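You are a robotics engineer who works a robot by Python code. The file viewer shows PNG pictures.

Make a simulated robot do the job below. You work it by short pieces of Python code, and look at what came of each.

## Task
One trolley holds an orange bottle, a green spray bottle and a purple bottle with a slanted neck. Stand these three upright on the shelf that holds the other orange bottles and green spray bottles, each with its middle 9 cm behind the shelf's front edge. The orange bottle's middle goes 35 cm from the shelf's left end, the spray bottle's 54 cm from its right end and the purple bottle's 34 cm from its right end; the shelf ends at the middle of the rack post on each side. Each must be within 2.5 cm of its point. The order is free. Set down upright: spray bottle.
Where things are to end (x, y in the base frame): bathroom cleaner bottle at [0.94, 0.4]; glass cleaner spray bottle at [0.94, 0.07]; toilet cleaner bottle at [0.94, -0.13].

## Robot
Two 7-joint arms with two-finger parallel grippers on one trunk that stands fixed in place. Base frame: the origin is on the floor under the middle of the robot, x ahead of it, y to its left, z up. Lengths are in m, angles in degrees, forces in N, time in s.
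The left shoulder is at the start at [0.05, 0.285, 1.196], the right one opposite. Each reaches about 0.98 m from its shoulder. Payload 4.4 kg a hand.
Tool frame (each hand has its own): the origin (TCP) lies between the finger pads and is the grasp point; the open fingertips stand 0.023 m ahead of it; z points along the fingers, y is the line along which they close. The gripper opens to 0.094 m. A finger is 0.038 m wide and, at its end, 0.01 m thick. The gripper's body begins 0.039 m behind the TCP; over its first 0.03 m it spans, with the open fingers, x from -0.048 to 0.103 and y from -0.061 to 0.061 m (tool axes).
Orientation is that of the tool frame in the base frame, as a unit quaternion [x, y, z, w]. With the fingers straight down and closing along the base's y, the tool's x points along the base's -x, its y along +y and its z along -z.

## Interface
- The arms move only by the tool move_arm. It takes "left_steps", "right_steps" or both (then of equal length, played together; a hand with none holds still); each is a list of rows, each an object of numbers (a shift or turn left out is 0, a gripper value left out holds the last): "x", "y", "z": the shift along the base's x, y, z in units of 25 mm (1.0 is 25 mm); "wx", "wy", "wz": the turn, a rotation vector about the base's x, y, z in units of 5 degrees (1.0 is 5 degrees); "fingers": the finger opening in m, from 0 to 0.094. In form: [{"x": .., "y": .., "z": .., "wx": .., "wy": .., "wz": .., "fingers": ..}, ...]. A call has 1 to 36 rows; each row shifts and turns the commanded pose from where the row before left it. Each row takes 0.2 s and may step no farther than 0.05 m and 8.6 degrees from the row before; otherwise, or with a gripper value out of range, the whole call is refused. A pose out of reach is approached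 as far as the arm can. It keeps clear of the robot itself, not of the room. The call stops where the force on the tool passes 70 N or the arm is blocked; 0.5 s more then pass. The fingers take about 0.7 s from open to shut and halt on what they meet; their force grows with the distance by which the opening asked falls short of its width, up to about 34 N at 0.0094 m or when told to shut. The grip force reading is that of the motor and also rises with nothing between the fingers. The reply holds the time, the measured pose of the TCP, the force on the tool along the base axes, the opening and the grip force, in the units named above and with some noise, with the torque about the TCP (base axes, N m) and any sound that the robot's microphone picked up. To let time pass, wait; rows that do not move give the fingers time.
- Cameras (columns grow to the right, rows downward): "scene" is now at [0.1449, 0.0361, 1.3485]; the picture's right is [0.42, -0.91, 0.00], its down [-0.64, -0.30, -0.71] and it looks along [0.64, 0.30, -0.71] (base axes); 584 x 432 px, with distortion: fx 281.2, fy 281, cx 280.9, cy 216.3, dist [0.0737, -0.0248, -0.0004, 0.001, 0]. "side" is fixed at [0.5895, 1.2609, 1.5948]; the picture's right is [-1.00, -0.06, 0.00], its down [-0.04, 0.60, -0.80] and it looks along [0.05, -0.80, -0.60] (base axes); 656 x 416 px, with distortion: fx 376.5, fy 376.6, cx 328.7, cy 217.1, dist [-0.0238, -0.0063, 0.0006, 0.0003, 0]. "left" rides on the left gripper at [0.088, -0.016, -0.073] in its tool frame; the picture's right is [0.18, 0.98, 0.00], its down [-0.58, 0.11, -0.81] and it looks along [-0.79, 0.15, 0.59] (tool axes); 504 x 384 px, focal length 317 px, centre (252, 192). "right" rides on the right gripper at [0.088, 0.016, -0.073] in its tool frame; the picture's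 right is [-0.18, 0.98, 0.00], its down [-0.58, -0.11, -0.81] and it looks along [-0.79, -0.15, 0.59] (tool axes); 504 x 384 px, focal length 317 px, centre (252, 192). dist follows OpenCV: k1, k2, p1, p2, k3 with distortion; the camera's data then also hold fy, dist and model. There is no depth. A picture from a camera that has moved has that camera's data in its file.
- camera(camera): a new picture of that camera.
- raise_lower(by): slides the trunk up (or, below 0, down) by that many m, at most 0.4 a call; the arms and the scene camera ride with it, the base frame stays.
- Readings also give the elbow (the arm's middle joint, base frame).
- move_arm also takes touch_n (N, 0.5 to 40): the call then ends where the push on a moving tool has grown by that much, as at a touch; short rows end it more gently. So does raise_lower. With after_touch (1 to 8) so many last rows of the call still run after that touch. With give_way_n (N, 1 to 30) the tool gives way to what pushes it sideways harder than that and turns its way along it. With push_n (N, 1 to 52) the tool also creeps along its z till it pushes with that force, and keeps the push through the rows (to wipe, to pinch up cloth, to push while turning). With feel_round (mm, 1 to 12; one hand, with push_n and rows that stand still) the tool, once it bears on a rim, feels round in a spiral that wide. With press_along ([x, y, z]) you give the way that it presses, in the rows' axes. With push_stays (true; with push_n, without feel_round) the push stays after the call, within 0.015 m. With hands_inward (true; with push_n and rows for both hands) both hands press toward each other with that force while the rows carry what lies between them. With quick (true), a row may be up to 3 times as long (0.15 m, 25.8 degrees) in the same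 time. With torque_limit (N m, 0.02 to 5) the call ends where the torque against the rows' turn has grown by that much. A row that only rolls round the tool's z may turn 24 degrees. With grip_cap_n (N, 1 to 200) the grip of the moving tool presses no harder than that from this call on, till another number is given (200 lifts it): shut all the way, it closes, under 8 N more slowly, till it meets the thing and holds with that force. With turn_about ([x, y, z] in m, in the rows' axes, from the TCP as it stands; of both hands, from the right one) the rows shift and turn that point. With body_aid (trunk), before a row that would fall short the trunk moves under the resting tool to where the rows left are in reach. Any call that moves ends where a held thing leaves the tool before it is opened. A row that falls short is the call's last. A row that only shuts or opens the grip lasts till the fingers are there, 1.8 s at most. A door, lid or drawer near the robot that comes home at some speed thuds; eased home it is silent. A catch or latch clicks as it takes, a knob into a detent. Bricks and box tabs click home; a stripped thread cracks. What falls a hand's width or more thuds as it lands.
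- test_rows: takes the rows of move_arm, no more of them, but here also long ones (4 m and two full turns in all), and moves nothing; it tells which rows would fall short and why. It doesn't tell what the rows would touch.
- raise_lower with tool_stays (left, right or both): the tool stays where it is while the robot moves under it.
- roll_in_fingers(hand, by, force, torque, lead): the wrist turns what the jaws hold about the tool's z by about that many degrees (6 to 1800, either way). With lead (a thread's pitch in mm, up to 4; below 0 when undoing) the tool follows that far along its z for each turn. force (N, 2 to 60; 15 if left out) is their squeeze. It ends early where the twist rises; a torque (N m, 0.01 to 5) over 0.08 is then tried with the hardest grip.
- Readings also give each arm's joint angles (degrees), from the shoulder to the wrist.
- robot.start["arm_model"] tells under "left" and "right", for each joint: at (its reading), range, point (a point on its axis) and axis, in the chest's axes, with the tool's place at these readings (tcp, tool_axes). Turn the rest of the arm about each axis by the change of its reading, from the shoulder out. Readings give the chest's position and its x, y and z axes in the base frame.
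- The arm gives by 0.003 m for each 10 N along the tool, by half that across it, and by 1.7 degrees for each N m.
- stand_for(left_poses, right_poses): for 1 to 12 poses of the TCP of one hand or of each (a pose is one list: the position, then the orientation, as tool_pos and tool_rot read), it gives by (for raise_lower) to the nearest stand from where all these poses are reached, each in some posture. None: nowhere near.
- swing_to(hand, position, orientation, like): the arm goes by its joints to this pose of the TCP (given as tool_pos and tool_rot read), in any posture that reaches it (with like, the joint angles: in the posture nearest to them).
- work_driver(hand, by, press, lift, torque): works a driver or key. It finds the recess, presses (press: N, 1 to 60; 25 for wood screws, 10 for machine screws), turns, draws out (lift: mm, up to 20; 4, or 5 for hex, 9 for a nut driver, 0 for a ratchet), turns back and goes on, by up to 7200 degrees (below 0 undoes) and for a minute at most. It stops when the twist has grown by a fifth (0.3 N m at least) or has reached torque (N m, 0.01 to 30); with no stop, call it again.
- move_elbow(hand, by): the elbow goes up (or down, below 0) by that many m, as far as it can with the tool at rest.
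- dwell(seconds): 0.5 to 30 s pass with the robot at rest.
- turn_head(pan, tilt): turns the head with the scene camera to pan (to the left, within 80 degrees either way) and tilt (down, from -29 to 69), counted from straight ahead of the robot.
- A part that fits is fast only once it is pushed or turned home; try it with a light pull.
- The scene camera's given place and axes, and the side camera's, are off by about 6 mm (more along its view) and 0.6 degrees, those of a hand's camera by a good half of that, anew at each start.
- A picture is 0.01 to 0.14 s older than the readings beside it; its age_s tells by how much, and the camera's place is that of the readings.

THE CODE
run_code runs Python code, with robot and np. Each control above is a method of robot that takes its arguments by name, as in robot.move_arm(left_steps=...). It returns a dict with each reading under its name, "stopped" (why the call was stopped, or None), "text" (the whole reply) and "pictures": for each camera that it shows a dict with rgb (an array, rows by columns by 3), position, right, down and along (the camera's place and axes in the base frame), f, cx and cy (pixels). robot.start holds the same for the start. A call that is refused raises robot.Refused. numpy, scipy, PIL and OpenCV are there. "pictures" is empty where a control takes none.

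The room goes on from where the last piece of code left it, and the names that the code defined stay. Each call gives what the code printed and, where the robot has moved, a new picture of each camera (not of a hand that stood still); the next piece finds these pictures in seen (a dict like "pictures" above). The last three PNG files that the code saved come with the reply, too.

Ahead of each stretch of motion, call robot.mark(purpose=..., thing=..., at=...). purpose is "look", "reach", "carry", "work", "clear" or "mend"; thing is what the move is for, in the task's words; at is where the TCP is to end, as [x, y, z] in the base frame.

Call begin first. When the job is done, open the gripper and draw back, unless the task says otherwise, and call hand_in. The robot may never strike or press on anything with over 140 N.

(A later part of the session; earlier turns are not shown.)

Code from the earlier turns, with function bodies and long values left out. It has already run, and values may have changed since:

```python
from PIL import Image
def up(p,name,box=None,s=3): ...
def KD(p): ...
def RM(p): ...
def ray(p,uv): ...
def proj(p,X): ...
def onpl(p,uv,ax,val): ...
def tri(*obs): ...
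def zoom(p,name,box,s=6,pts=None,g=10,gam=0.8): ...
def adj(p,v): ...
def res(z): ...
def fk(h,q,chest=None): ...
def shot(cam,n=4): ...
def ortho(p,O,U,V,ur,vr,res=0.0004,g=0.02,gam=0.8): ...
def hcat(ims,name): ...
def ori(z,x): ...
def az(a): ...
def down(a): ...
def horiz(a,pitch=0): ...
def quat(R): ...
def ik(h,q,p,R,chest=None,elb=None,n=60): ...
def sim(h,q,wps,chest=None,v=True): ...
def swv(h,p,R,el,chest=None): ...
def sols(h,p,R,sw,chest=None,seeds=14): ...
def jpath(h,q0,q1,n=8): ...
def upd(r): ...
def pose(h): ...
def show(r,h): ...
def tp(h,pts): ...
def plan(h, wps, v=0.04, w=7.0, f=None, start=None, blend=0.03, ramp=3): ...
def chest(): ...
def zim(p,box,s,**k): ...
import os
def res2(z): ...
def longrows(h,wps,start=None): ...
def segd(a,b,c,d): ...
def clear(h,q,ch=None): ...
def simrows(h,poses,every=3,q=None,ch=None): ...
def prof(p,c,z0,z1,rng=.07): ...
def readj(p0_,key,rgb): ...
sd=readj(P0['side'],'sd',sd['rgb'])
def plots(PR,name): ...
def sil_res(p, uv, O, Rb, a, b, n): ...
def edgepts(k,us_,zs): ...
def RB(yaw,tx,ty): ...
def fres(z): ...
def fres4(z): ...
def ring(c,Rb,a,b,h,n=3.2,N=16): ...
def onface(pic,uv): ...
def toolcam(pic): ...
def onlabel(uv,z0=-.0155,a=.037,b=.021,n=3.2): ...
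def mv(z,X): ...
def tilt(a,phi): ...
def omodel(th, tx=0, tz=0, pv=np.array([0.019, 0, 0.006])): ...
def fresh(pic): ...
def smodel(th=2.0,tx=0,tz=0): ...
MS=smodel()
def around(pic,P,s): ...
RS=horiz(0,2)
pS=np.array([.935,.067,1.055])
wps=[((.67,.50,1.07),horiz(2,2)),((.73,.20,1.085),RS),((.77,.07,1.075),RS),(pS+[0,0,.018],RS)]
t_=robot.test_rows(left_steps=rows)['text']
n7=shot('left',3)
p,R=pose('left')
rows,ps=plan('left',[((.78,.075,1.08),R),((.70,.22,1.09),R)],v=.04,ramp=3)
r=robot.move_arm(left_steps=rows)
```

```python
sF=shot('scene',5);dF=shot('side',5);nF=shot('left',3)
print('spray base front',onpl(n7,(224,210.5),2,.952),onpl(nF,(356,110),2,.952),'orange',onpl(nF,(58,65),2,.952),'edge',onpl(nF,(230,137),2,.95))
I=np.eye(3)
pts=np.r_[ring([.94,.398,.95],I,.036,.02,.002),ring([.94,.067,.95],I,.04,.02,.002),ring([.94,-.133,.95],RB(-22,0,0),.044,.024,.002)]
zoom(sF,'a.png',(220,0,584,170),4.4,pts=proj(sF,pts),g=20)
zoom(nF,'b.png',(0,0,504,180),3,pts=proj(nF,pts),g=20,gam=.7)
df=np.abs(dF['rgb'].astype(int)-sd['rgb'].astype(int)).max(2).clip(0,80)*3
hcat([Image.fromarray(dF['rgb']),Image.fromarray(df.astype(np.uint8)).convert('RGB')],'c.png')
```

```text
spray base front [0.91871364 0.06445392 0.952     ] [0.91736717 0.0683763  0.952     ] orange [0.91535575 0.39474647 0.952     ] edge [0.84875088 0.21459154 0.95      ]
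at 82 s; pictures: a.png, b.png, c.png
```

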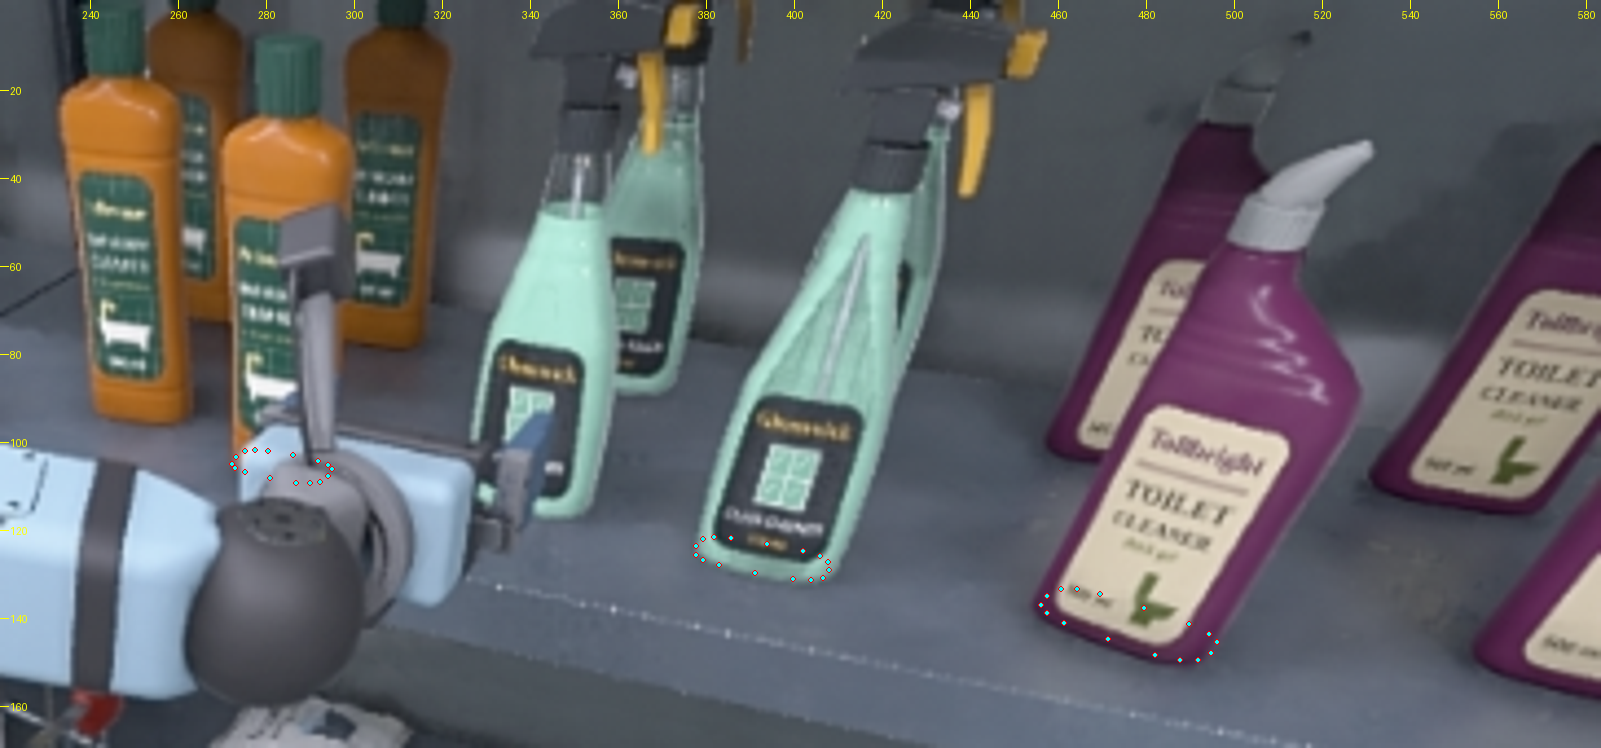

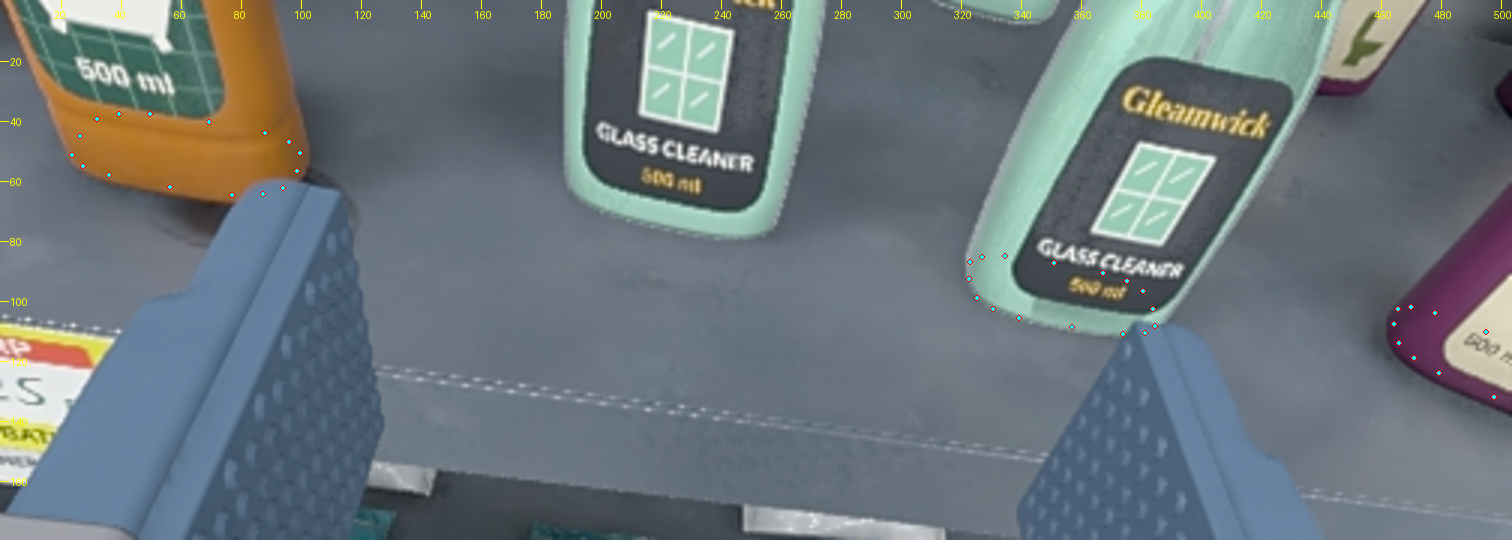

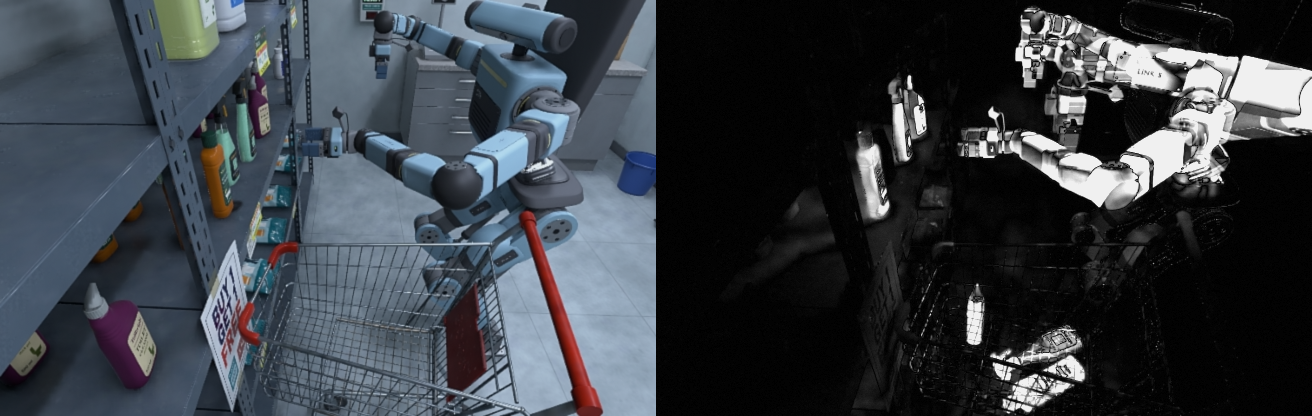

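Request:
hand_in()

```text
Handed in.
```

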